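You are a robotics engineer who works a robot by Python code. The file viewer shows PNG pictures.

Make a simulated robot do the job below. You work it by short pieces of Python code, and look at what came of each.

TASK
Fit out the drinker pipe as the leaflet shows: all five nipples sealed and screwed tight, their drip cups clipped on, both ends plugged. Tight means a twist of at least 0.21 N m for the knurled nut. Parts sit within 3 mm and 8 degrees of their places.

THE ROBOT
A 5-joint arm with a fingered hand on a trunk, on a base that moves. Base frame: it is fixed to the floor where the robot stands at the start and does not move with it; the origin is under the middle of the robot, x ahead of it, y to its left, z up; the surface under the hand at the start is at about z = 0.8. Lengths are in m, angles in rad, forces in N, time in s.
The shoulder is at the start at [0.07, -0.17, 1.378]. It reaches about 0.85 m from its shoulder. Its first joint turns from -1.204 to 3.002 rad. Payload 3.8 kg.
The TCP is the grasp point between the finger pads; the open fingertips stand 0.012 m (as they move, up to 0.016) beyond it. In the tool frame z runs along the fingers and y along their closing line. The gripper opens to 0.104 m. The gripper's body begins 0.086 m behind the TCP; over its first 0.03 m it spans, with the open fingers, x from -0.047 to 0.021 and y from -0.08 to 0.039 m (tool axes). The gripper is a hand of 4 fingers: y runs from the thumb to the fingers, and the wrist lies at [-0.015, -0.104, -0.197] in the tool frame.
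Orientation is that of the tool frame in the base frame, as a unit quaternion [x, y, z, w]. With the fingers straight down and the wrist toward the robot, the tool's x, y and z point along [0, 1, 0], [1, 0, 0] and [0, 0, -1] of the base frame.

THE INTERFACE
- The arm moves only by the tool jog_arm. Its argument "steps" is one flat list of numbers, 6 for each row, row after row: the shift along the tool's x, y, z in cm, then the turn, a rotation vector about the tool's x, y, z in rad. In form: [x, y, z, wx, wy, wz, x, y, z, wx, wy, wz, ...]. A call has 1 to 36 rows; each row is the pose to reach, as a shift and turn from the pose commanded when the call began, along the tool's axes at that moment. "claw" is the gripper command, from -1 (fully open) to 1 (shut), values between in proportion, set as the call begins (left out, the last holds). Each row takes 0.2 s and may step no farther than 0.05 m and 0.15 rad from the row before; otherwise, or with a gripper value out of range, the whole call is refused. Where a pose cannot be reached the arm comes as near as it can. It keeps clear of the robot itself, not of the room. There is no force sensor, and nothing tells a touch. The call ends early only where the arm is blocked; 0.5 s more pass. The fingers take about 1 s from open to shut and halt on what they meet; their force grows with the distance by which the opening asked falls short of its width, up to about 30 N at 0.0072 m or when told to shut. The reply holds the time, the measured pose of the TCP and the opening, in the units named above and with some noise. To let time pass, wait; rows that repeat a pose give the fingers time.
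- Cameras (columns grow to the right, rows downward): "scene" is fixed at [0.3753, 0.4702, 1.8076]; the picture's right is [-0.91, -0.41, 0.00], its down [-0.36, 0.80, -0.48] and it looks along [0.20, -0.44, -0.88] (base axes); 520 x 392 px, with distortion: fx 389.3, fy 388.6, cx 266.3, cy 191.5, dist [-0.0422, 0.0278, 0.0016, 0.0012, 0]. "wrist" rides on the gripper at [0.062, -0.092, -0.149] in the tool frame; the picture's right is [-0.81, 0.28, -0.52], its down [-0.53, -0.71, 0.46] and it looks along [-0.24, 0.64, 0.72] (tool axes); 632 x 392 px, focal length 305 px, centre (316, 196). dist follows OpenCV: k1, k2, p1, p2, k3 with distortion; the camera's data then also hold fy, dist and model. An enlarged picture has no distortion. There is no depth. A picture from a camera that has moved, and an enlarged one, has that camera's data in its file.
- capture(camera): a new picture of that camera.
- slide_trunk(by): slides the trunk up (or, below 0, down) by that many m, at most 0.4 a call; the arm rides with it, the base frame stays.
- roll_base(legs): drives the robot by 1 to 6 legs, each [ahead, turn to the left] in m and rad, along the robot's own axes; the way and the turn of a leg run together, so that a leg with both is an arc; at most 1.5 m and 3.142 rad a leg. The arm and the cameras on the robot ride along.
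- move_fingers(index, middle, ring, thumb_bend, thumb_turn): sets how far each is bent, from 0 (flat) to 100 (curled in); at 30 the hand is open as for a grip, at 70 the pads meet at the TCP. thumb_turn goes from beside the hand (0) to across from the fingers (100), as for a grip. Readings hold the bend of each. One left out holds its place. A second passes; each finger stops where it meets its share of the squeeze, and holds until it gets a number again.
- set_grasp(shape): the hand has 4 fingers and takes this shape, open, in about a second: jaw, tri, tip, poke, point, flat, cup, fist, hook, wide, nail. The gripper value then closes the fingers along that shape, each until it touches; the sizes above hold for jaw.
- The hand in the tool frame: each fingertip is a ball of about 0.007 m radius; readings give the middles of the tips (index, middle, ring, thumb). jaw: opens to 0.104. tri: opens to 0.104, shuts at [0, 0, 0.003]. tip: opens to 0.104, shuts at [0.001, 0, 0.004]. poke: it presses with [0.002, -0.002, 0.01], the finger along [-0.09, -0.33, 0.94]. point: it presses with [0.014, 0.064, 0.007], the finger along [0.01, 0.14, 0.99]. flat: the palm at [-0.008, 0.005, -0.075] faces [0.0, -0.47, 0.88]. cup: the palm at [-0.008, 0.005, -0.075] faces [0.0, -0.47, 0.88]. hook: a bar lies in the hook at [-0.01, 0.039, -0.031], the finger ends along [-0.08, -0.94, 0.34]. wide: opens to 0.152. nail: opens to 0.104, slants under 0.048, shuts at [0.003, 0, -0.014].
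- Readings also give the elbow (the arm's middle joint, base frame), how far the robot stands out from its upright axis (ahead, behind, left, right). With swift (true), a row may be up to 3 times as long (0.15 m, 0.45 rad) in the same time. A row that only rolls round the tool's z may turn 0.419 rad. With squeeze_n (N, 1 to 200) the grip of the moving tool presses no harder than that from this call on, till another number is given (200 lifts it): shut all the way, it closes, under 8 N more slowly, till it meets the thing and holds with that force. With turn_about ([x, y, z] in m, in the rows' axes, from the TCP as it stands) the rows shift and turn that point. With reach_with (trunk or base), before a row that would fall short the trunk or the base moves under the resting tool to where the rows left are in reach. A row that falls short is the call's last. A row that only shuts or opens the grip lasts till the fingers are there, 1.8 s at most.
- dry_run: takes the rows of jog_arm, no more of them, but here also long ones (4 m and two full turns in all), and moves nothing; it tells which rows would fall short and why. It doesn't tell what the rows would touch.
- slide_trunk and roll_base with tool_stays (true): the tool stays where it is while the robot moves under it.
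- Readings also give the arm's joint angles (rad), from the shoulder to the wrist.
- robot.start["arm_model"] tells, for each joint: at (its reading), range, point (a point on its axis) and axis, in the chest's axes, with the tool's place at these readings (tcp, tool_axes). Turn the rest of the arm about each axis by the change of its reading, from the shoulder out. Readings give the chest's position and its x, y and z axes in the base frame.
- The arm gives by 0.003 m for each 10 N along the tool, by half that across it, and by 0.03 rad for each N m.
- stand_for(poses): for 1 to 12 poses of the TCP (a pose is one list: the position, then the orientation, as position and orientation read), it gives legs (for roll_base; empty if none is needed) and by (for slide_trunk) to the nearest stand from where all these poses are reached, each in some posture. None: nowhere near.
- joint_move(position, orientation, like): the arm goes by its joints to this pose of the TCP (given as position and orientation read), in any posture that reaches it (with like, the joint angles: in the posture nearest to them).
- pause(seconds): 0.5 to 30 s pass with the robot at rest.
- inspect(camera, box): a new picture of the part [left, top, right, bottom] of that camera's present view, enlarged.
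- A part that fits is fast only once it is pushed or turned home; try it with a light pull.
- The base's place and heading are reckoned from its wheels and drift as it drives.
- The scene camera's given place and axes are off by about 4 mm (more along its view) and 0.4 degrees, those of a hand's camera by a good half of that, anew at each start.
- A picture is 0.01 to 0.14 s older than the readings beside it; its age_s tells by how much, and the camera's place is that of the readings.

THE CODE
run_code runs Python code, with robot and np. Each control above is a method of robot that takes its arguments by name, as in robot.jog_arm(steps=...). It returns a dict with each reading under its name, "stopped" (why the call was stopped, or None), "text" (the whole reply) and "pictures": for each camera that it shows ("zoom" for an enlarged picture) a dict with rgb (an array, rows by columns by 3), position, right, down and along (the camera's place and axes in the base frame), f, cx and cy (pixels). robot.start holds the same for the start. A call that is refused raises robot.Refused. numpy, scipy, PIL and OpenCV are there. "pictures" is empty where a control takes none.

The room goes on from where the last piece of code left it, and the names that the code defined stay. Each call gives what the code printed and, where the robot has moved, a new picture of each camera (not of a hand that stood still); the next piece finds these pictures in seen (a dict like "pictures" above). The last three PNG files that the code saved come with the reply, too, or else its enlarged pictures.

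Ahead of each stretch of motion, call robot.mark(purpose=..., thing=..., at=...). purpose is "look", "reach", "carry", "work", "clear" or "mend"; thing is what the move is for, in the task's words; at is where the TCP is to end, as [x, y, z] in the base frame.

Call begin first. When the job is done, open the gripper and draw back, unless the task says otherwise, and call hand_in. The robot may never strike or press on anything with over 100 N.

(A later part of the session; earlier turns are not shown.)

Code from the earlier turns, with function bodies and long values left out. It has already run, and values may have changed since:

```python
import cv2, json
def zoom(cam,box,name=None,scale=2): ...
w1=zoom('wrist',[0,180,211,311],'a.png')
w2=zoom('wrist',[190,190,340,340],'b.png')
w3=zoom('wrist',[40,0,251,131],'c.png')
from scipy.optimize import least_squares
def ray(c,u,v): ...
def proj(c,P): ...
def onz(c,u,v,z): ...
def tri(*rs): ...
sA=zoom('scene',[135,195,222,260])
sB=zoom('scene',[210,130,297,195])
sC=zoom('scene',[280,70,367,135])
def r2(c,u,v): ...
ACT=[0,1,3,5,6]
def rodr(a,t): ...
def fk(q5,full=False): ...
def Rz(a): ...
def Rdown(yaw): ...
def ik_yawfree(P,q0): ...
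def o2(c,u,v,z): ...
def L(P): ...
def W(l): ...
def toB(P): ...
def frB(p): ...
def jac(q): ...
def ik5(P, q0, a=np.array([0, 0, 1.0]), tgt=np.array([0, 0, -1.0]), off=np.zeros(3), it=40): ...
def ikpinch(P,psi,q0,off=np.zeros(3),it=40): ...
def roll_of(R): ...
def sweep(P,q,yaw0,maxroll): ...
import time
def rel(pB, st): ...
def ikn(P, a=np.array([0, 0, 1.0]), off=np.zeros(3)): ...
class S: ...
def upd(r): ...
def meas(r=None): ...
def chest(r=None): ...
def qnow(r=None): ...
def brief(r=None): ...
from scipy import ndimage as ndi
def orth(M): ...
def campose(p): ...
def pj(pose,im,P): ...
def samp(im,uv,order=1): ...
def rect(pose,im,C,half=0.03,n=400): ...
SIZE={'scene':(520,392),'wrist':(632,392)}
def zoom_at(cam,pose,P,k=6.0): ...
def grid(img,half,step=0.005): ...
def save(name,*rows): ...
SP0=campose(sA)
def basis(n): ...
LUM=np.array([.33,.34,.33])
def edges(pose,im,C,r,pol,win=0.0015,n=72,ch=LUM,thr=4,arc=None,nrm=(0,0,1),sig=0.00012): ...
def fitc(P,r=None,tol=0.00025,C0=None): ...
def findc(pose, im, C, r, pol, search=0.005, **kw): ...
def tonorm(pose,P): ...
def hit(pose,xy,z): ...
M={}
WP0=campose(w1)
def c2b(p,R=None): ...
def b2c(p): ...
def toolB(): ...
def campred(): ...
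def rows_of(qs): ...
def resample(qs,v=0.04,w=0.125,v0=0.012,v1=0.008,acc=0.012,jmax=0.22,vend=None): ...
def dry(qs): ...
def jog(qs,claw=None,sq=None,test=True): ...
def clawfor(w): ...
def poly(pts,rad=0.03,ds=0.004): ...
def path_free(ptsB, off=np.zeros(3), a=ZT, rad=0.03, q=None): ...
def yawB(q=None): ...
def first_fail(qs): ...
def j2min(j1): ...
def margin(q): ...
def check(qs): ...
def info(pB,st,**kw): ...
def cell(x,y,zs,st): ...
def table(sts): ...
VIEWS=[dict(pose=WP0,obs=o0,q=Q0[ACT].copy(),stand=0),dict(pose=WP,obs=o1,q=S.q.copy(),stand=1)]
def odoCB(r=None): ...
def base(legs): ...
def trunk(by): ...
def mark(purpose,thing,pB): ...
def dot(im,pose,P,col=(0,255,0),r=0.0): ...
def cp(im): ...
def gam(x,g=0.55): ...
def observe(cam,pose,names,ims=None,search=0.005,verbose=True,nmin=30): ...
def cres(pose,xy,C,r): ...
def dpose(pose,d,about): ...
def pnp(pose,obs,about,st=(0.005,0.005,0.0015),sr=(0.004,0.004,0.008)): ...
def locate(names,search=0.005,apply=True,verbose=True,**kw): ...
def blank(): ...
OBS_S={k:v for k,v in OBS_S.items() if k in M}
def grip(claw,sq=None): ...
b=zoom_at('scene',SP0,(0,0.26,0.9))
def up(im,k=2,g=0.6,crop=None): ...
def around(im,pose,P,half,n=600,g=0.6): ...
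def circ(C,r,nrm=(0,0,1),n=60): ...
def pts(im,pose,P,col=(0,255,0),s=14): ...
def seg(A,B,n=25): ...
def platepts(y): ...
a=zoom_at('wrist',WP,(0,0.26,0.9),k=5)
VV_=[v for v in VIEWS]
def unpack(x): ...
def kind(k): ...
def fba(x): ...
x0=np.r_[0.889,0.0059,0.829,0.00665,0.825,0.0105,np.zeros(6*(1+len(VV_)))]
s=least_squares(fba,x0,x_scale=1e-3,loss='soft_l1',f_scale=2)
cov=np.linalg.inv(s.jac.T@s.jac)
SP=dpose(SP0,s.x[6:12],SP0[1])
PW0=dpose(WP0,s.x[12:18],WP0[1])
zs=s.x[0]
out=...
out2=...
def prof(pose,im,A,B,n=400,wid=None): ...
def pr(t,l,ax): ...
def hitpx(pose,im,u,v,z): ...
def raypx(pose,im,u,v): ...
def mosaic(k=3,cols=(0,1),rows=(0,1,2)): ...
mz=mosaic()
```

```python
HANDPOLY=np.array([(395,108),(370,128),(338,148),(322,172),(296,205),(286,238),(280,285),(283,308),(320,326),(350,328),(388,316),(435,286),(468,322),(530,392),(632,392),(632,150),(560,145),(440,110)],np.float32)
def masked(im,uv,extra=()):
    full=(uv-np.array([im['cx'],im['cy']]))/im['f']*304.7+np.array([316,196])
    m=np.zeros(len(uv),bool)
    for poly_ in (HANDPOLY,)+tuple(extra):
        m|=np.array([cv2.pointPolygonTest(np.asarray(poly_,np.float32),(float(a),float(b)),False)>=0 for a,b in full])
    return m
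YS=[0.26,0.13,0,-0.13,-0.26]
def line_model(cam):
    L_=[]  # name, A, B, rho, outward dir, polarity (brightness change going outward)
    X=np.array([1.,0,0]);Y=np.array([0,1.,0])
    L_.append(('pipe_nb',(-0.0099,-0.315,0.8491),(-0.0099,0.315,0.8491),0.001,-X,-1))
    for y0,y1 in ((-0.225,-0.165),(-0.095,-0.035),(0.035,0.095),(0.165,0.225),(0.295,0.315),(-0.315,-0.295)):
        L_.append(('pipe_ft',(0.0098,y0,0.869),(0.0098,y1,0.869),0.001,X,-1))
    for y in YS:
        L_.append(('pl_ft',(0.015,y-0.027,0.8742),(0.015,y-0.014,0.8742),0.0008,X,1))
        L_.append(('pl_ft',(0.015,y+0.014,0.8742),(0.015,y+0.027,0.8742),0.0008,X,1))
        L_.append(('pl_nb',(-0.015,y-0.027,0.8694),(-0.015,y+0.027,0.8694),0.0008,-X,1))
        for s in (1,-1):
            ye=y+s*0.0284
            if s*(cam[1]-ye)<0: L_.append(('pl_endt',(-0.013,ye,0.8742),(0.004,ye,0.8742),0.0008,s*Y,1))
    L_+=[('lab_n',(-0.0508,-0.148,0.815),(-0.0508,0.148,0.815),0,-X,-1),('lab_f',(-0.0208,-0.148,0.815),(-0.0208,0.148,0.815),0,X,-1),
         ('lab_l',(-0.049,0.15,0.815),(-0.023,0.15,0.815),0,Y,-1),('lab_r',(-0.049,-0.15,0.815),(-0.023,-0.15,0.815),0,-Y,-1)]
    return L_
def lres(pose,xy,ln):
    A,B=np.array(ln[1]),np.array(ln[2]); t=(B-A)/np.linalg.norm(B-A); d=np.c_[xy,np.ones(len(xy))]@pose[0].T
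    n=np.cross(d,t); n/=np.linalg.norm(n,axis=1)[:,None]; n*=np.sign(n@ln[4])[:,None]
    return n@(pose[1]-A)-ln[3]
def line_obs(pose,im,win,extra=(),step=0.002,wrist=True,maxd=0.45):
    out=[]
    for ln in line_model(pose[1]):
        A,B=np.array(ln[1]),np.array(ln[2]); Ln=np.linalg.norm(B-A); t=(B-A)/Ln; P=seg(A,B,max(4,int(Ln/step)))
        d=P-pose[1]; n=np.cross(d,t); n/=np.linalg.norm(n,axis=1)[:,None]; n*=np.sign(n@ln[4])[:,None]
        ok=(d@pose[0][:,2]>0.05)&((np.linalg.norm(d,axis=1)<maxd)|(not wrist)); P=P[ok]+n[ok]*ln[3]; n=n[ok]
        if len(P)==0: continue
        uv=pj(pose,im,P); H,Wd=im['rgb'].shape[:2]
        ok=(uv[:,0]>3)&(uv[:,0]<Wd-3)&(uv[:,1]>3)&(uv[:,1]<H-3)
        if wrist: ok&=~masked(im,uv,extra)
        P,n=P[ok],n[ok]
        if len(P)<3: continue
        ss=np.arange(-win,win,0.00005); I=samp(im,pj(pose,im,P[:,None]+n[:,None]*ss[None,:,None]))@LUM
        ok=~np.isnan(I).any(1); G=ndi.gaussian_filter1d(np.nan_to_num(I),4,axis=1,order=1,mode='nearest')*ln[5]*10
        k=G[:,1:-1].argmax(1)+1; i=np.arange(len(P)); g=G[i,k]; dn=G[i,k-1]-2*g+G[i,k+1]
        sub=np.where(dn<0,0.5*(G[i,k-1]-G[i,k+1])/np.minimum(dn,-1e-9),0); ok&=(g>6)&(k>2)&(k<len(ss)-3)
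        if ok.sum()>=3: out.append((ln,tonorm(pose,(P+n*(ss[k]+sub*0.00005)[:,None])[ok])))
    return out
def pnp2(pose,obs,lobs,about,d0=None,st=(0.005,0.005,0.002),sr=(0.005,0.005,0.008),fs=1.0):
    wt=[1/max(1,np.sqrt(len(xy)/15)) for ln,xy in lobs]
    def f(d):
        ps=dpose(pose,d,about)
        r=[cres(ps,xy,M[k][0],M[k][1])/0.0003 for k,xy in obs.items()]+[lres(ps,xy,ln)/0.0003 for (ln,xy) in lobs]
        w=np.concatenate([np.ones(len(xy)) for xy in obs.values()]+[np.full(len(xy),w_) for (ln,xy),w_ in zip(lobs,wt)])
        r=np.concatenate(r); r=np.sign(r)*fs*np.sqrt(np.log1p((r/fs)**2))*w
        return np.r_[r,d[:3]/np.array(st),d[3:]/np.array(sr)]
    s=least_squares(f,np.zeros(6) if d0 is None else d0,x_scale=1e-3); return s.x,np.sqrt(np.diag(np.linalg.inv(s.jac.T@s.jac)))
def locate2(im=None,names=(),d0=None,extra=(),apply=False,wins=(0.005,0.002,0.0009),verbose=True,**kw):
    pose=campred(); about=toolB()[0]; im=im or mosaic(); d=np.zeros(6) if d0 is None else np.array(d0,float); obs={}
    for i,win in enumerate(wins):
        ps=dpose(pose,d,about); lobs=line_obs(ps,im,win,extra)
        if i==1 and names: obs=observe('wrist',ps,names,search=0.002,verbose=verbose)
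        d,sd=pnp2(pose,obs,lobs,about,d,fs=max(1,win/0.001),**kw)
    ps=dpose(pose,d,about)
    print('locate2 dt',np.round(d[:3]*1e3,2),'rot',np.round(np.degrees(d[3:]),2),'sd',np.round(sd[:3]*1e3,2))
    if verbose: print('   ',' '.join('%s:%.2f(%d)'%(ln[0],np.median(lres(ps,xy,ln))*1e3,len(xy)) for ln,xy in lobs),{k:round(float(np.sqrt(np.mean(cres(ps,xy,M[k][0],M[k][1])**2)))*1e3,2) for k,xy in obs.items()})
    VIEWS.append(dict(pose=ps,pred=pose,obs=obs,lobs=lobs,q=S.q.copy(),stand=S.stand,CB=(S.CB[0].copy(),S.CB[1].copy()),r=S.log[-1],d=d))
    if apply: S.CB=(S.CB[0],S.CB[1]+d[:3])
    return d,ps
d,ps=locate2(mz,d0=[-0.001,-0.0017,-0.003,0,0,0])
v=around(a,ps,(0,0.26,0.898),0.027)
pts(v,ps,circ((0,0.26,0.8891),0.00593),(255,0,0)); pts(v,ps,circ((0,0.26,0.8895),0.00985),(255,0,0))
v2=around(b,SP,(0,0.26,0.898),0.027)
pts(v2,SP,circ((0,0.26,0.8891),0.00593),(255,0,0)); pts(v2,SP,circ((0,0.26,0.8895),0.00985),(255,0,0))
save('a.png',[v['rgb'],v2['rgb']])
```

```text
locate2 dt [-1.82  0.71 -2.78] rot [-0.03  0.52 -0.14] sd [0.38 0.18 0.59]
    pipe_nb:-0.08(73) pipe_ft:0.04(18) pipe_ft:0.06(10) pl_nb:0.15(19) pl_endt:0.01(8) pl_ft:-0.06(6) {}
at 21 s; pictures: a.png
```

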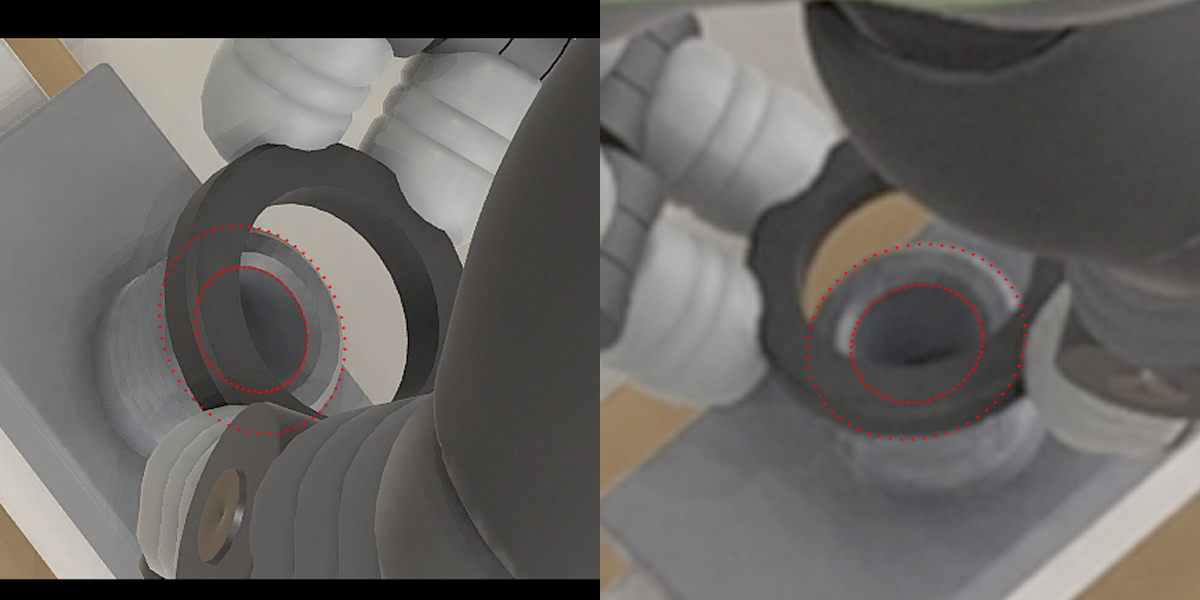

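```python
def npx(im,uv): uv=np.asarray(uv,float); return (uv-np.array([im['cx'],im['cy']]))/im['f']
def cres3(pose,xy,C,n,r):
    d=np.c_[xy,np.ones(len(xy))]@pose[0].T; P=pose[1]+d*(((C-pose[1])@n)/(d@n))[:,None]
    return np.linalg.norm(P-C,axis=1)-r
def nrm_of(a): n=np.array([a[0],a[1],1.]); return n/np.linalg.norm(n)
dat=[(ps,npx(v,[(262,210),(277,203),(300,204),(335,218),(365,240),(390,272),(404,305),(409,340),(406,375)]),-1,0.0105),
(ps,npx(v,[(241,300),(240,270),(246,240),(252,335),(268,368),(290,395),(300,186),(340,198),(380,222),(412,260),(432,300)]),0,0.0105),
(ps,npx(v,[(164,270),(170,230),(168,320),(185,370),(202,402)]),-0.85,0.015),
(ps,npx(v,[(275,144),(340,145),(370,157),(395,178),(440,228),(460,258)]),-0.1,0.0148),
(SP,npx(v2,[(203,290),(215,250),(245,215),(285,193),(206,312)]),-1,0.0105),
(SP,npx(v2,[(250,360),(290,367),(340,357),(385,335),(420,300)]),0,0.0105),
(SP,npx(v2,[(230,415),(280,436),(330,432),(380,412),(415,385),(185,383)]),-0.85,0.015)]
def f(x):
    n=nrm_of(x[3:5]); return np.concatenate([cres3(p_,xy,x[:3]+n*h*x[5],n,r)/0.0002 for p_,xy,h,r in dat])
s=least_squares(f,[0,0.26,0.903,0,0,0.005],x_scale=[1e-3]*3+[0.05,0.05,1e-3],loss='soft_l1')
print(s.x,np.degrees(s.x[3:5]),np.sqrt(np.diag(np.linalg.inv(s.jac.T@s.jac))),np.round(s.fun,1))
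def truetool(ps): R=ps[0]@S.HE[0].T; return ps[1]-R@S.HE[1],R
pT,RT=truetool(ps); n=nrm_of(s.x[3:5]); print('ring top in tool',RT.T@(s.x[:3]-pT),'normal',RT.T@n)
for im,p_ in ((v,ps),(v2,SP)):
    pts(im,p_,circ(s.x[:3],0.0105,n)); pts(im,p_,circ(s.x[:3]-n*s.x[5],0.0105,n),(0,255,255)); pts(im,p_,circ(s.x[:3]-n*s.x[5]*.85,0.015,n),(0,255,255)); pts(im,p_,circ(s.x[:3]-n*s.x[5]*.1,0.0148,n))
save('a.png',[v['rgb'],v2['rgb']])
```

```text
[-0.0009  0.2583  0.9041  0.0325 -0.0186  0.0048] [ 1.8613 -1.0683] [0.0003 0.0001 0.0005 0.0085 0.0132 0.0002] [-0.1  1.2  0.5 -0.9 -0.7 -0.2  0.1  0.1  0.9 -0.8 -0.9 -0.6 -1.4 -0.2  1.   1.1 -4.2 -5.8 -5.4 -2.4  2.5  3.8  1.4  0.3  0.3  1.3  1.7  1.9 -0.3
 -0.2  1.9 -0.2  0.5  0.8  0.9 -1.4  0.9 -0.  -1.7 -0.4  2.1 -1.6  1.9  0.6 -2.  -4.6 -1.4]
ring top in tool [-0.0026  0.0003  0.0011] normal [-0.0272  0.0132 -0.9995]
at 21 s; pictures: a.png
```

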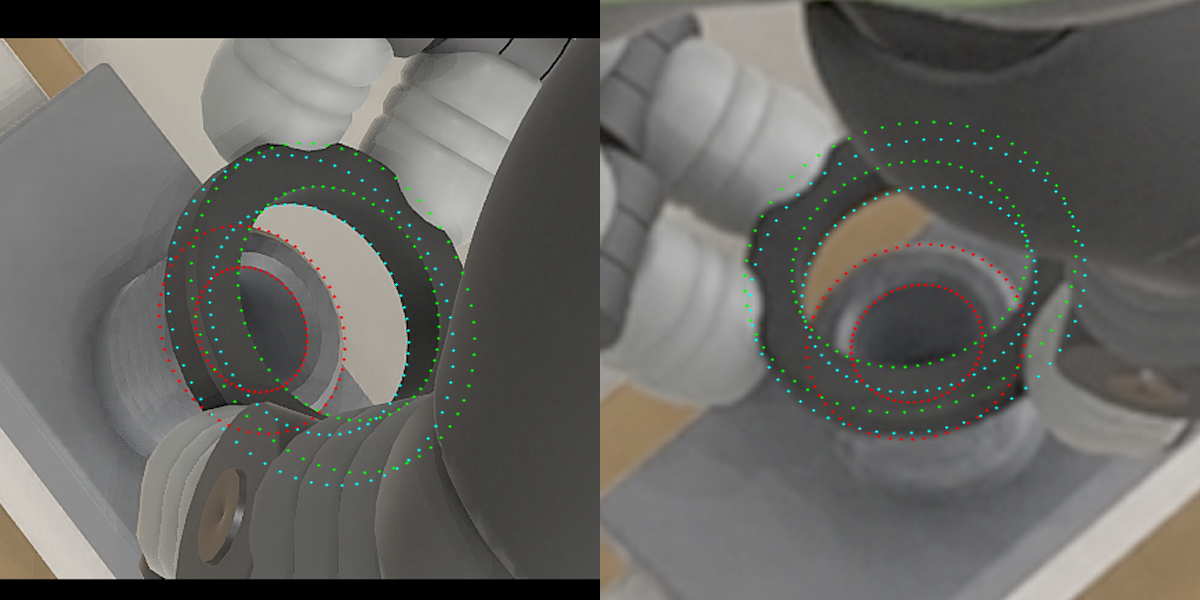

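```python
def jerr(n=6):
    for l in S.log[-n:]:
        if 'qcmd' in l: print('q',l['qcmd'],'err mrad',np.round((np.array(l['joint angles'])[ACT]-l['qcmd'])*1e3,1))
def shift(dB,rad=0.004,off=np.zeros(3),via=None,**kw):
    p,R=toolB(); p=p+R@off; dB=np.array(dB,float)
    ptsB=([] if via is None else [p+np.array(v_,float) for v_ in via])+[p+dB]
    return resample(path_free(ptsB,off=off,rad=rad),**kw)
RING_T=np.array([-0.0026,0.0003,0.0011])
jog(shift((0.0009,0.0017,-0.006),off=RING_T,v=0.004,v0=0.003,v1=0.003)); jerr()
d,ps=locate2(d0=d); pT,RT=truetool(ps); print('ring top',pT+RT@RING_T)
```

```text
q [ 0.0162 -0.0918  1.3828 -0.7589 -0.1525] err mrad [ 4.8  0.8 -1.8 -7.1  0.5]
q [ 0.0697 -0.0888  1.1674 -0.5968 -0.1472] err mrad [ 2.3 -0.2 -1.4 -5.2 -0.8]
q [ 0.2461  0.1356  1.2293 -0.8435  0.22  ] err mrad [-3.1 -1.6 -0.3  0.5 -0. ]
q [ 0.2561  0.1323  1.1942 -0.8178  0.214 ] err mrad [-1.1 -1.3 -4.2  2.8  2. ]
locate2 dt [-1.02  0.55 -2.54] rot [ 0.    0.52 -0.27] sd [0.37 0.16 0.57]
    pipe_nb:-0.08(69) pipe_ft:0.04(20) pipe_ft:0.06(10) pl_nb:0.15(17) pl_endt:0.00(8) pl_ft:-0.08(5) {}
ring top [0.0008 0.2598 0.8983]
at 22 s; pictures: scene, wrist, 153_zoom.png, 154_zoom.png, 155_zoom.png
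```

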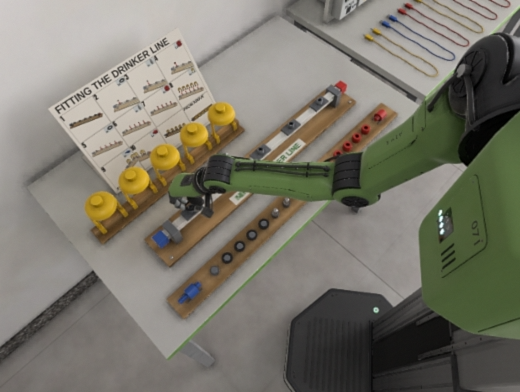

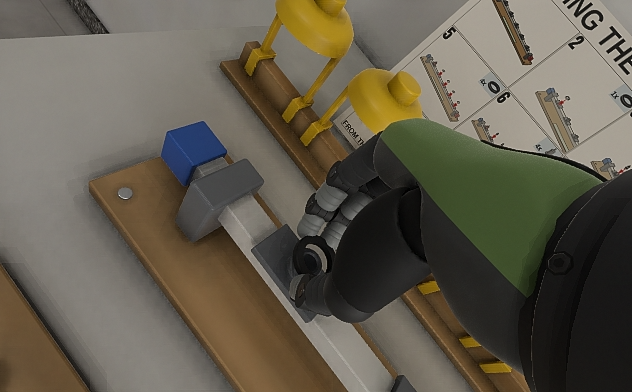

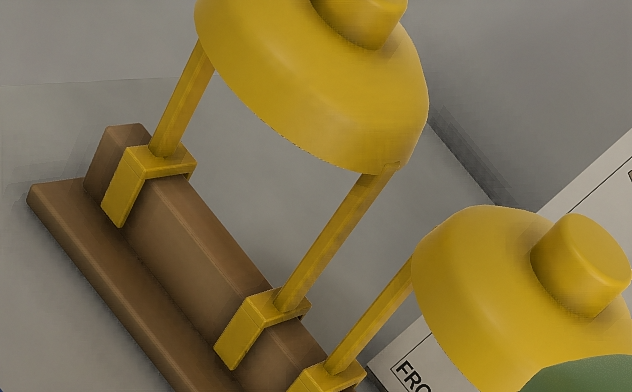

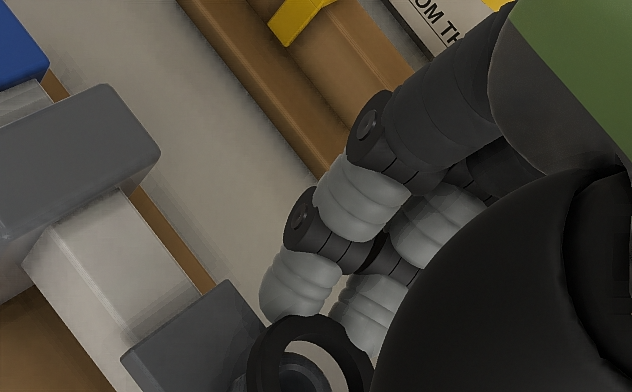

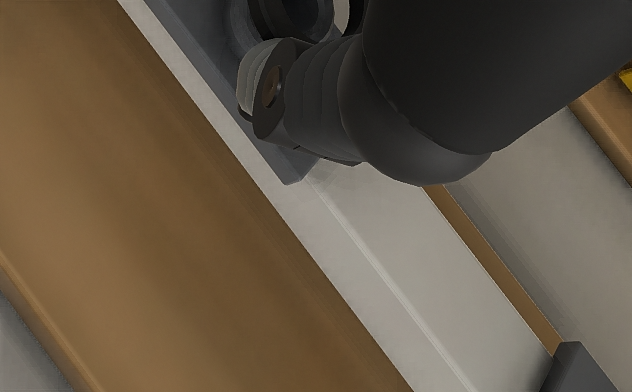

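```python
def look2(P,half=0.03,n=450,ps=None,name='a.png',g=0.7,k=5):
    ps=ps or campred(); a=zoom_at('wrist',ps,P,k=k); b=zoom_at('scene',SP,P); out=[]
    S.v=around(a,ps,P,half,n,g) if a is not None else None; S.v2=around(b,SP,P,half,n,g)
    save(name,[v_['rgb'] for v_ in (S.v,S.v2) if v_ is not None])
jog(shift((-0.0005,0.0001,-0.014),off=RING_T,v=0.005,v0=0.003,v1=0.003)); print(S.r['grip_width'],S.r['fingertips'])
d,ps=locate2(d0=d); pT,RT=truetool(ps); print('ring top if unshifted',pT+RT@RING_T)
look2((0,0.26,0.882),ps=ps)
```

```text
0.0243 [[0.0087, 0.0164, 0.0031], [-0.0088, 0.0194, 0.0043], [-0.0248, -0.0049, -0.0643], [-0.001, -0.0194, 0.0031]]
locate2 dt [-1.01  0.23 -1.62] rot [ 0.01  0.42 -0.13] sd [0.38 0.13 0.57]
    pipe_nb:-0.07(58) pipe_ft:0.01(20) pipe_ft:0.05(10) pl_nb:0.18(11) pl_endt:0.01(8) {}
ring top if unshifted [0.0003 0.2596 0.8853]
at 23 s; pictures: scene, wrist, a.png
```

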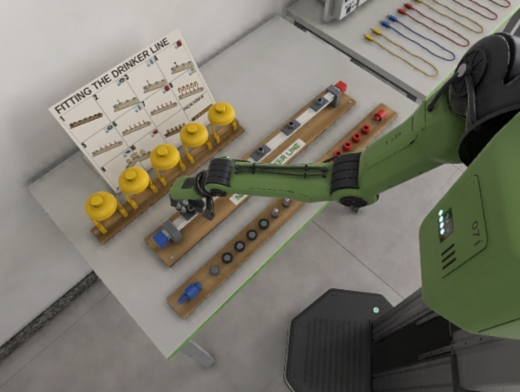

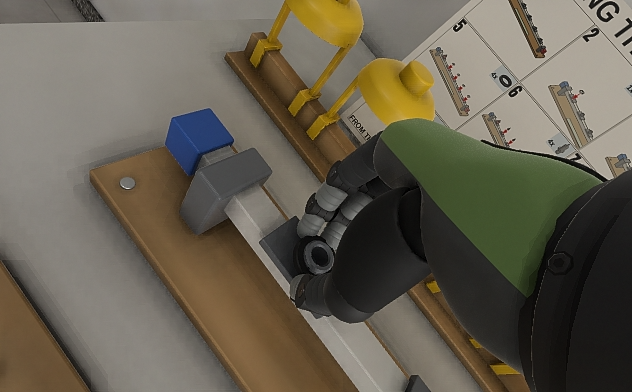

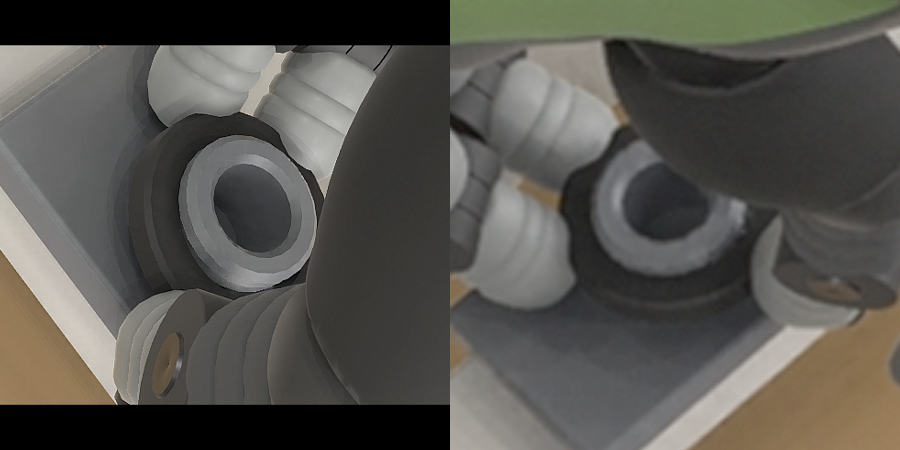

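```python
jog(shift((0,0.0002,-0.0018),off=RING_T,v=0.003,v0=0.003,v1=0.003))
mark('clear','sealing ring',(0,0.26,0.92))
grip(clawfor(0.038))
d,ps=locate2(d0=d,verbose=False)
look2((0,0.26,0.882),ps=ps)
for v_,p_ in ((S.v,ps),(S.v2,SP)): pts(v_,p_,circ((0,0.26,0.880),0.0146))
save('a.png',[S.v['rgb'],S.v2['rgb']])
```

```text
width 0.0386 bend [55.0, 56.0, 95.0, 55.0, 100.0] tips [[0.0082, 0.0276, 0.0031], [-0.0097, 0.0256, 0.004], [-0.025, -0.0074, -0.0562], [-0.0004, -0.027, 0.0028]]
locate2 dt [-1.18  0.23 -2.42] rot [ 0.01  0.41 -0.16] sd [0.39 0.12 0.57]
at 25 s; pictures: scene, wrist, a.png
```

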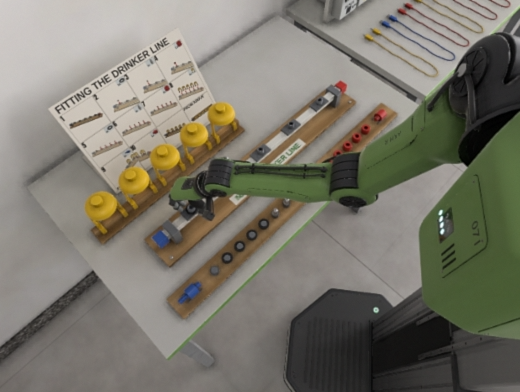

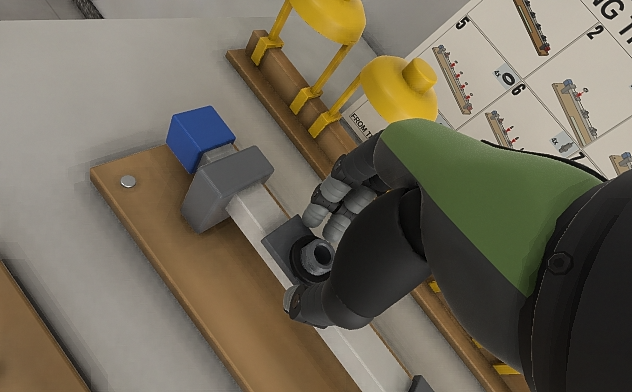

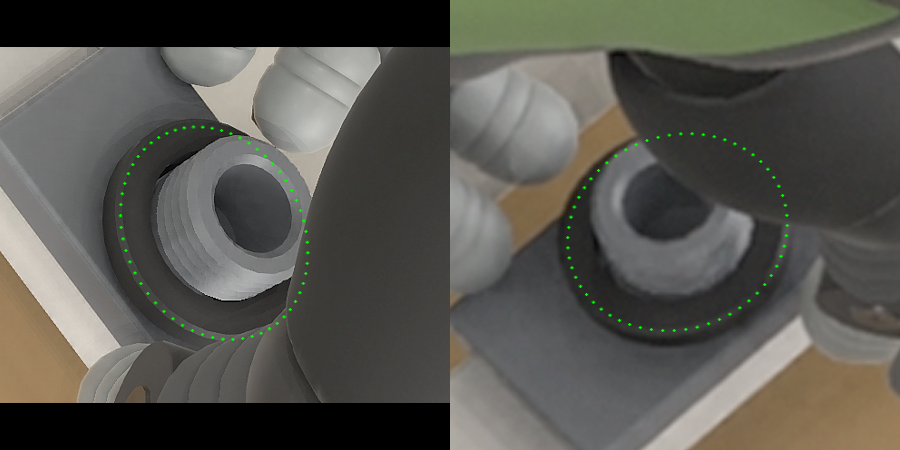

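```python
S.CB=(S.CB[0],S.CB[1]+np.array([-0.001,0.0003,-0.001]))
G_RING=np.array([-0.0026,0.0003,0.003]); G_NIP=np.array([-0.002,0.001,0.003])
mark('reach','nipple',(-0.15,0.092,0.84))
p,R=toolB(); g=p+R@G_NIP
jog(resample(path_free([(g[0],g[1],0.925),(-0.15,0.092,0.905),(-0.15,0.092,0.868)],off=G_NIP,rad=[0.02,0.025]),v0=0.006)); jerr(1); print(yawB())
look2((-0.15,0.092,0.835),half=0.025,n=600)
```

```text
q [-0.3934  0.3029  1.7124 -0.7121  0.4759] err mrad [ 2.4 -4.9 -2.4 -1.9 -4.9]
21.615665139619818
at 27 s; pictures: scene, wrist, a.png
```

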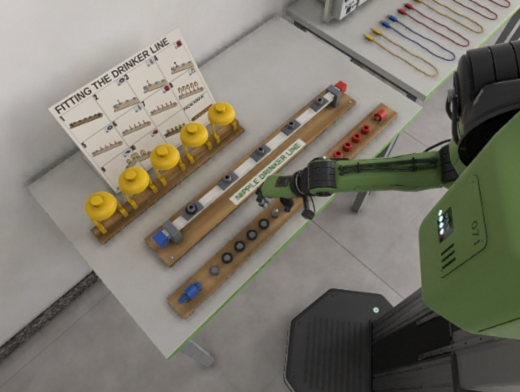

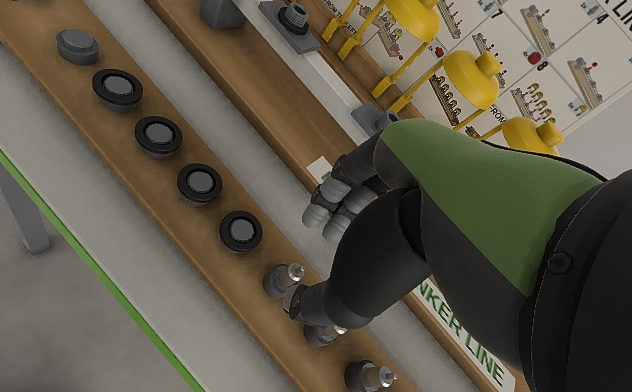

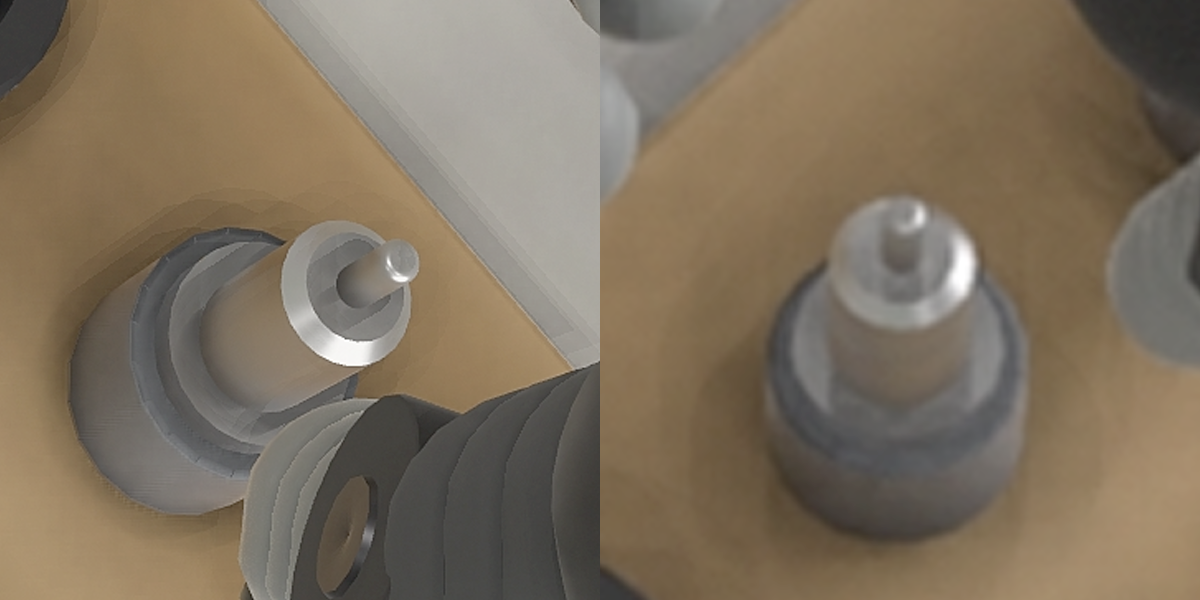

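```python
d,ps=locate(['ring2','ring3','ring4','ring5'],search=0.006,apply=False)
d,ps=locate2(names=['ring2','ring3','ring4','ring5'],d0=d,wins=(0.002,0.0015,0.0009))
print('tip',tri(raypx(ps,S.v,401,261),raypx(SP,S.v2,308,214)))
print('body top edge centre',tri(raypx(ps,S.v,346,293),raypx(SP,S.v2,304,263)))
print('pin base',tri(raypx(ps,S.v,356,288),raypx(SP,S.v2,303,257)))
def axis_z(pose,im,u,v,xy):
    o,dd=raypx(pose,im,u,v); t=((np.array(xy)-o[:2])@dd[:2])/(dd[:2]@dd[:2]); return o+dd*t
for nm,uv in (('tip',(401,261)),('chamfer low',(346,293)),('pin base',(356,288))): print(nm,axis_z(ps,S.v,*uv,(-0.15,0.092)))
out=[]
for v_,p_ in ((S.v,ps),(S.v2,SP)):
    v_=cp(v_)
    for z,r_,c in ((0.8435,0.006,(0,255,0)),(0.8255,0.006,(255,0,0)),(0.8255,0.0085,(0,255,0)),(0.823,0.0085,(0,255,255)),(0.822,0.0108,(255,255,0)),(0.809,0.0108,(255,255,0))):
        pts(v_,p_,circ((-0.15,0.092,z),r_,n=40),c)
    out.append(v_['rgb'])
save('a.png',out)
```

```text
ring2 d mm [-0.39 -2.15] r 10.5 n 72
   ring3 d mm [-0.36 -1.89] r 10.5 n 72
   ring4 d mm [-0.34 -1.68] r 10.51 n 72
   ring5 d mm [-0.31 -1.52] r 10.53 n 71
locate: dt mm [0.35 1.37 0.31] drot deg [0.16 0.27 0.06] rms {'ring2': 0.05, 'ring3': 0.04, 'ring4': 0.05, 'ring5': 0.05}
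   ring2 d mm [-0.04  1.62] r 10.63 n 71
   ring3 d mm [-0.03  1.12] r 10.63 n 72
   ring4 d mm [-0.03  0.59] r 10.63 n 71
   ring5 d mm [-0.03  0.04] r 10.64 n 72
locate2 dt [0.13 1.37 0.56] rot [0.1  0.2  0.02] sd [0.09 0.06 0.17]
    pipe_nb:-0.16(87) pipe_ft:0.03(30) pl_nb:0.43(27) pl_ft:-0.22(4) pl_nb:0.44(9) pl_endt:-0.06(8) lab_n:-0.14(9) lab_f:0.19(4) lab_l:0.03(13) {'ring2': 0.06, 'ring3': 0.05, 'ring4': 0.05, 'ring5': 0.06}
tip (array([-0.1504,  0.092 ,  0.8518]), [0.0001, 0.0001])
body top edge centre (array([-0.1502,  0.092 ,  0.8422]), [0.0001, 0.0001])
pin base (array([-0.1501,  0.092 ,  0.8435]), [0.0001, 0.0001])
tip [-0.15   0.092  0.851]
chamfer low [-0.15    0.092   0.8418]
pin base [-0.15    0.0919  0.8434]
at 27 s; pictures: a.png
```

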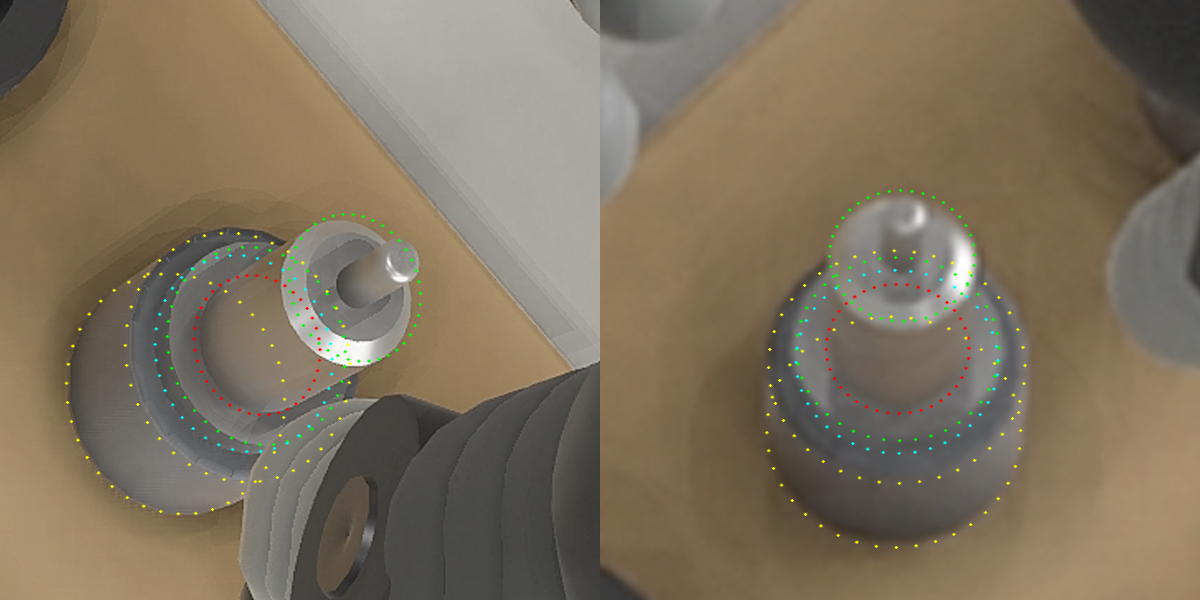

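```python
_line_model0=line_model
LOFF={}
def lkey(ln): return ln[0]
def lshift(ln,o):
    dv=ln[4]*o[0]+np.array([0,0,o[1]]); return (ln[0],np.array(ln[1])+dv,np.array(ln[2])+dv,ln[3],ln[4],ln[5],ln)
def raw(ln): return ln[6] if len(ln)>6 else ln
def line_model(cam): return [lshift(ln,LOFF.get(ln[0],(0,0))) for ln in _line_model0(cam)]
LS=sum([line_obs(SP,im,0.0012,wrist=False) for im in (sB,)],[])+sum([line_obs(SP,im,0.0012,wrist=False) for im in (sA,sC)],[])
VIEWS[0]['lobs']=sum([line_obs(PW0,im,0.001,maxd=0.5) for im in (w1,w2,w3)],[])
KEYS=['pipe_nb','pipe_ft','pl_ft','pl_nb','pl_endt','lab_n','lab_f','lab_l','lab_r']
def run_ba(views):
    global SP
    allv=[dict(pose=SP,obs=OBS_S,lobs=LS)]+views; nk=len(KEYS)
    def f(x):
        res=[x[:2*nk]/0.0006,x[2*nk:2*nk+2]/0.001]; off={k:x[2*i:2*i+2] for i,k in enumerate(KEYS)}; dz=dict(seat=0,nut=x[2*nk],ring=x[2*nk+1]); b=2*nk+2
        for i,v_ in enumerate(allv):
            d=x[b+6*i:b+6*i+6]; p2=dpose(v_['pose'],d,v_['pose'][1]); sg=0.0006 if i==0 else 0.0003
            for k,xy in v_['obs'].items():
                if k in M: res.append(cres(p2,xy,M[k][0]+[0,0,dz.get(kind(k),0)],M[k][1])/sg)
            for ln,xy in v_.get('lobs',[]): res.append(lres(p2,xy,lshift(raw(ln),off[ln[0]]))/sg/max(1,np.sqrt(len(xy)/15)))
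            res+=[d[:3]/0.004,d[3:]/0.005]
        return np.concatenate(res)
    x0=np.r_[np.concatenate([LOFF.get(k,(0,0)) for k in KEYS]),0,0,np.zeros(6*len(allv))]
    s=least_squares(f,x0,x_scale=1e-3,loss='cauchy',f_scale=1.0,max_nfev=25); x=s.x
    for i,k in enumerate(KEYS): LOFF[k]=x[2*i:2*i+2].copy()
    print({k:np.round(v_*1e3,2).tolist() for k,v_ in LOFF.items()},'dz nut,ring',x[2*nk:2*nk+2]*1e3)
    for k in M:
        if kind(k)=='nut': M[k][0][2]+=x[2*nk]
        if kind(k)=='ring': M[k][0][2]+=x[2*nk+1]
    D=x[2*nk+2:].reshape(-1,6); print(np.round(D*1e3,2))
    for v_,d in zip(allv,D): v_['pose']=dpose(v_['pose'],d,v_['pose'][1])
    SP=allv[0]['pose']
VIEWS[0]['pose']=PW0
print([(i,list(v_['obs']),len(v_.get('lobs',[]))) for i,v_ in enumerate(VIEWS)])
t=time.time(); run_ba([VIEWS[i] for i in (0,1,4,7,9)]); print(time.time()-t)
d,ps=locate2(d0=d,wins=(0.0015,0.0009))
d,ps=locate2(names=['ring2','ring3','ring4','ring5'],d0=d,wins=(0.0015,0.0012,0.0009)); blank()
```

```text
[(0, ['nut1', 'nut2', 'seat3', 'nut3', 'seat4', 'nut4', 'seat5'], 24), (1, ['seat1', 'seat2', 'seat3', 'seat4'], 0), (2, ['ring1', 'ring2'], 0), (3, ['ring1', 'ring2'], 0), (4, [], 6), (5, [], 6), (6, [], 5), (7, [], 5), (8, ['ring2', 'ring3', 'ring4', 'ring5'], 0), (9, ['ring2', 'ring3', 'ring4', 'ring5'], 9)]
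{'pipe_nb': [0.01, 0.16], 'pipe_ft': [0.24, -0.16], 'pl_ft': [0.33, -0.4], 'pl_nb': [-0.04, -0.56], 'pl_endt': [0.12, -0.09], 'lab_n': [0.16, 0.32], 'lab_f': [-0.03, 0.2], 'lab_l': [0.16, 0.02], 'lab_r': [-0.1, 0.04]} dz nut,ring [-0.0482  0.0829]
[[ 0.39 -0.04  0.03  0.03  0.35 -0.07]
 [-0.75  0.35 -0.06 -0.89 -1.93 -0.74]
 [-1.4   2.73 -0.08  1.79  1.26 -1.01]
 [-0.63  0.01  0.54  0.15 -1.28  0.4 ]
 [-0.33  0.03  0.38 -0.01 -0.41  0.57]
 [ 0.22 -0.2  -0.07  0.79  0.41  0.82]]
11.603815793991089
locate2 dt [0.12 1.59 0.33] rot [ 0.08  0.13 -0.01] sd [0.37 0.55 0.54]
    pipe_nb:-0.00(87) pipe_ft:0.02(30) pl_nb:0.02(27) pl_ft:-0.01(4) pl_nb:0.02(9) pl_endt:-0.02(8) lab_n:0.01(9) lab_f:0.05(4) lab_l:0.02(13) {}
   ring2 d mm [-0.03 -0.07] r 10.53 n 70
   ring3 d mm [-0.05  0.06] r 10.52 n 72
   ring4 d mm [-0.08  0.15] r 10.53 n 72
   ring5 d mm [-0.1   0.22] r 10.54 n 71
locate2 dt [0.31 1.38 0.43] rot [0.14 0.22 0.06] sd [0.08 0.06 0.16]
    pipe_nb:-0.01(87) pipe_ft:0.00(30) pl_nb:-0.02(27) pl_ft:-0.06(5) pl_nb:0.02(9) pl_endt:-0.07(8) lab_n:-0.01(9) lab_f:0.02(4) lab_l:0.00(13) {'ring2': 0.06, 'ring3': 0.04, 'ring4': 0.05, 'ring5': 0.05}
at 27 s; pictures: none, as the robot has not moved
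```

```python
S.CB=(S.CB[0],S.CB[1]+d[:3])
jog(resample(path_free([(-0.15,0.092,0.856),(-0.15,0.092,0.836)],off=G_NIP,rad=0.008),v=0.02,v1=0.005),claw=clawfor(0.026))
d,ps=locate2(names=['ring3','ring4','ring5'],wins=(0.002,0.0012,0.0009),verbose=False)
pT,RT=truetool(ps); print('grasp pt',pT+RT@G_NIP)
look2((-0.15,0.092,0.836),half=0.025,n=450,ps=ps); before=[S.v['rgb'],S.v2['rgb']]
grip(1,8)
look2((-0.15,0.092,0.836),half=0.025,n=450,ps=ps); save('a.png',before,[S.v['rgb'],S.v2['rgb']])
```

```text
locate2 dt [-0.72 -1.3   0.06] rot [ 0.12  0.32 -0.11] sd [0.1  0.06 0.17]
grasp pt [-0.1507  0.0907  0.8361]
width 0.0046 bend [70.0, 70.0, 98.0, 67.0, 100.0] tips [[0.0096, 0.0054, 0.0047], [-0.0082, 0.0078, 0.0028], [-0.0251, -0.0066, -0.06], [0.0008, -0.0109, 0.0025]]
at 30 s; pictures: scene, wrist, a.png
```

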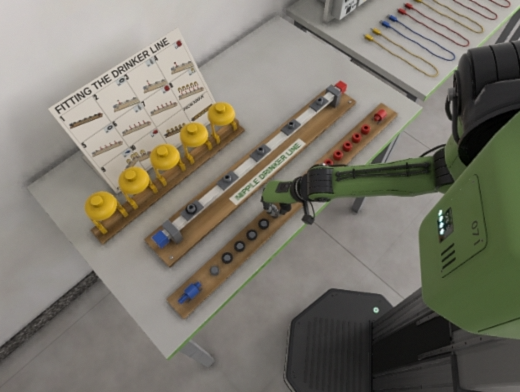

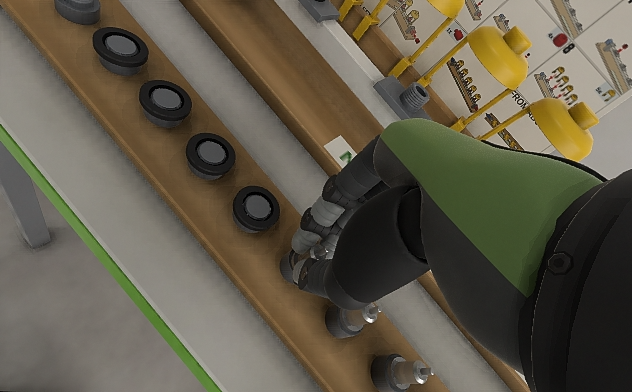

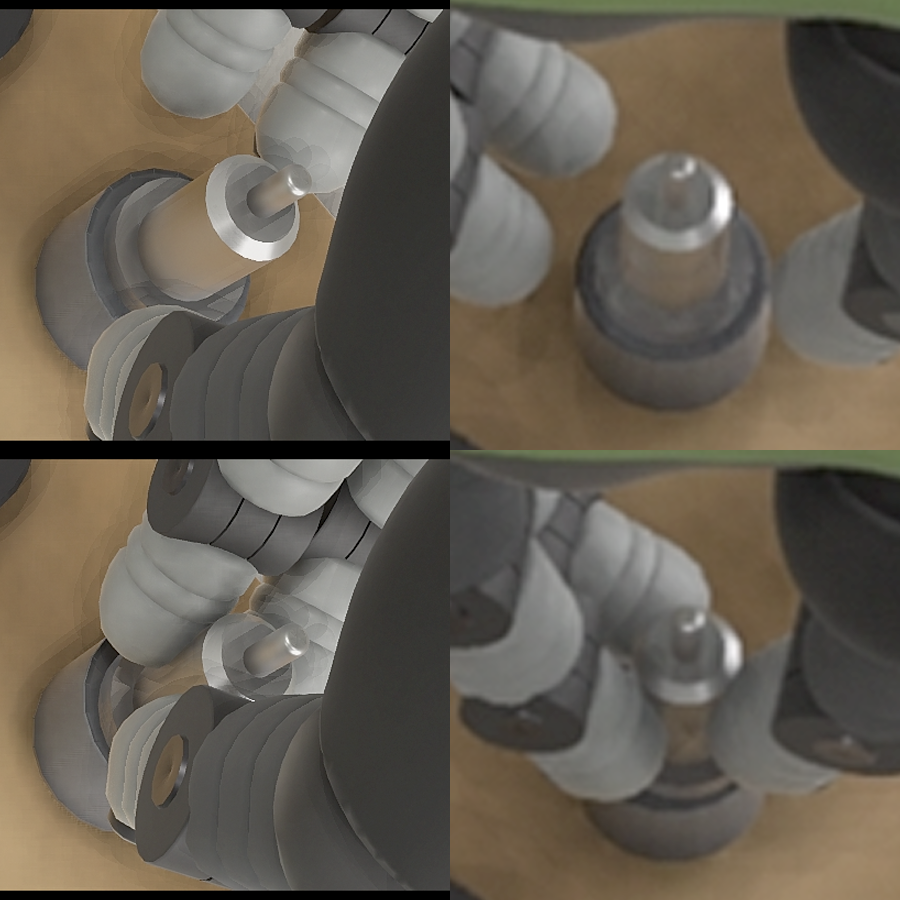

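```python
mark('carry','nipple',(0,0.26,0.905))
S.CB=(S.CB[0],S.CB[1]+np.array([-0.0007,-0.0013,0]))
p,R=toolB(); g=p+R@G_NIP
jog(resample(path_free([(g[0],g[1],0.875),(-0.11,0.135,0.935),(0,0.26,0.948),(0,0.26,0.925)],off=G_NIP,rad=[0.018,0.04,0.02]),v0=0.004)); jerr(1)
print(S.r['grip_width'],S.r['fingertips'])
d,ps=locate2(names=['seat1'],wins=(0.004,0.0015,0.0009))
look2((0,0.26,0.912),half=0.03,n=600,ps=ps,k=4)
```

```text
q [ 0.2378  0.1392  1.3139 -0.9206  0.2264] err mrad [-0.8 -3.2  0.1 -1.4 -3.4]
0.0027 [[0.0096, 0.0054, 0.0047], [-0.008, 0.0079, 0.0044], [-0.0259, -0.0034, -0.0662], [0.0005, -0.0115, 0.0033]]
   seat1 d mm [-0.12 -0.32] r 6.22 n 42
locate2 dt [ 0.03  1.27 -0.77] rot [-0.16  0.31  0.06] sd [0.31 0.19 0.43]
    pipe_nb:-0.03(72) pipe_ft:0.02(22) pipe_ft:-0.05(10) pl_ft:0.39(6) pl_nb:-0.01(27) pl_endt:0.02(8) pl_endt:-0.16(4) pl_ft:-0.09(5) {'seat1': 0.35}
at 32 s; pictures: scene, wrist, a.png
```

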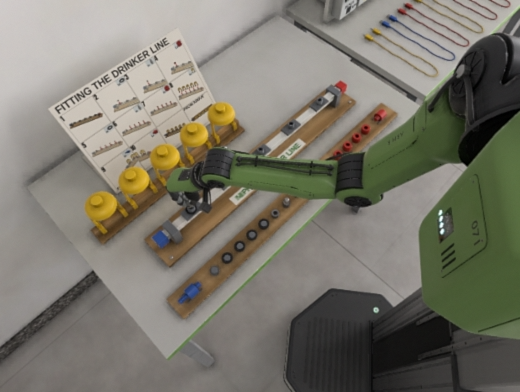

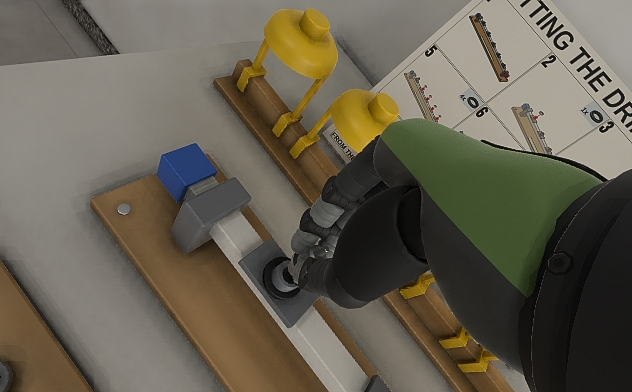

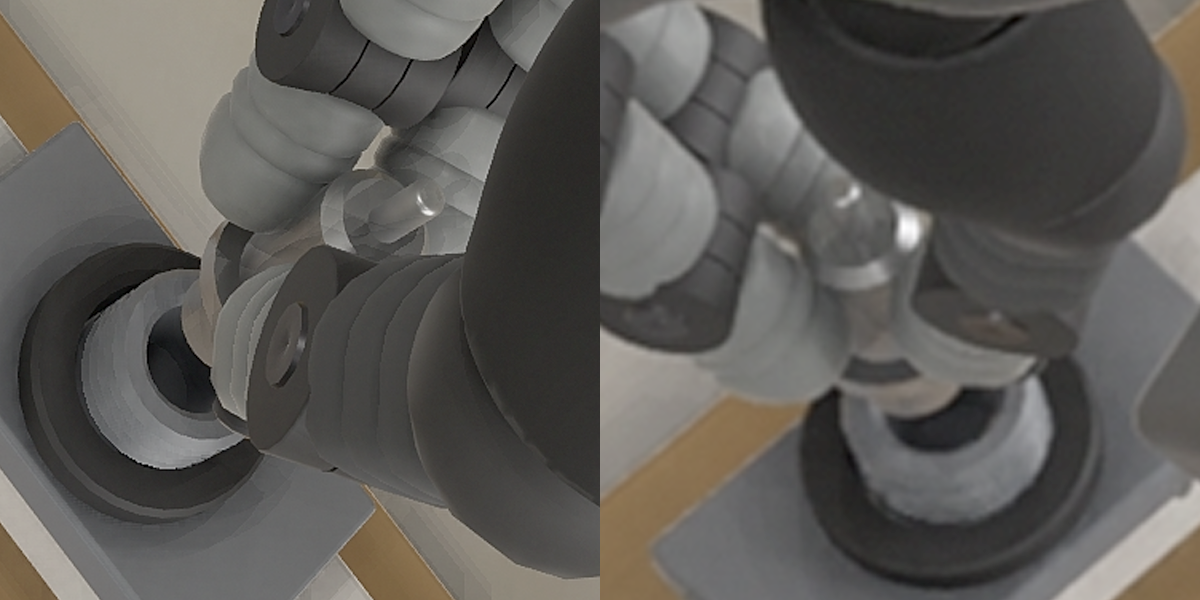

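```python
d,ps=locate2(d0=d,wins=(0.0015,0.0009))
look2((0,0.26,0.919),half=0.02,n=640,ps=ps,k=6)
```

```text
locate2 dt [-0.37  1.1  -0.33] rot [-0.03  0.15  0.1 ] sd [0.34 0.25 0.44]
    pipe_nb:-0.02(72) pipe_ft:0.01(22) pipe_ft:0.01(10) pl_ft:0.18(6) pl_nb:0.04(27) pl_endt:-0.01(8) pl_endt:-0.04(4) pl_ft:-0.01(6) {}
at 32 s; pictures: a.png
```

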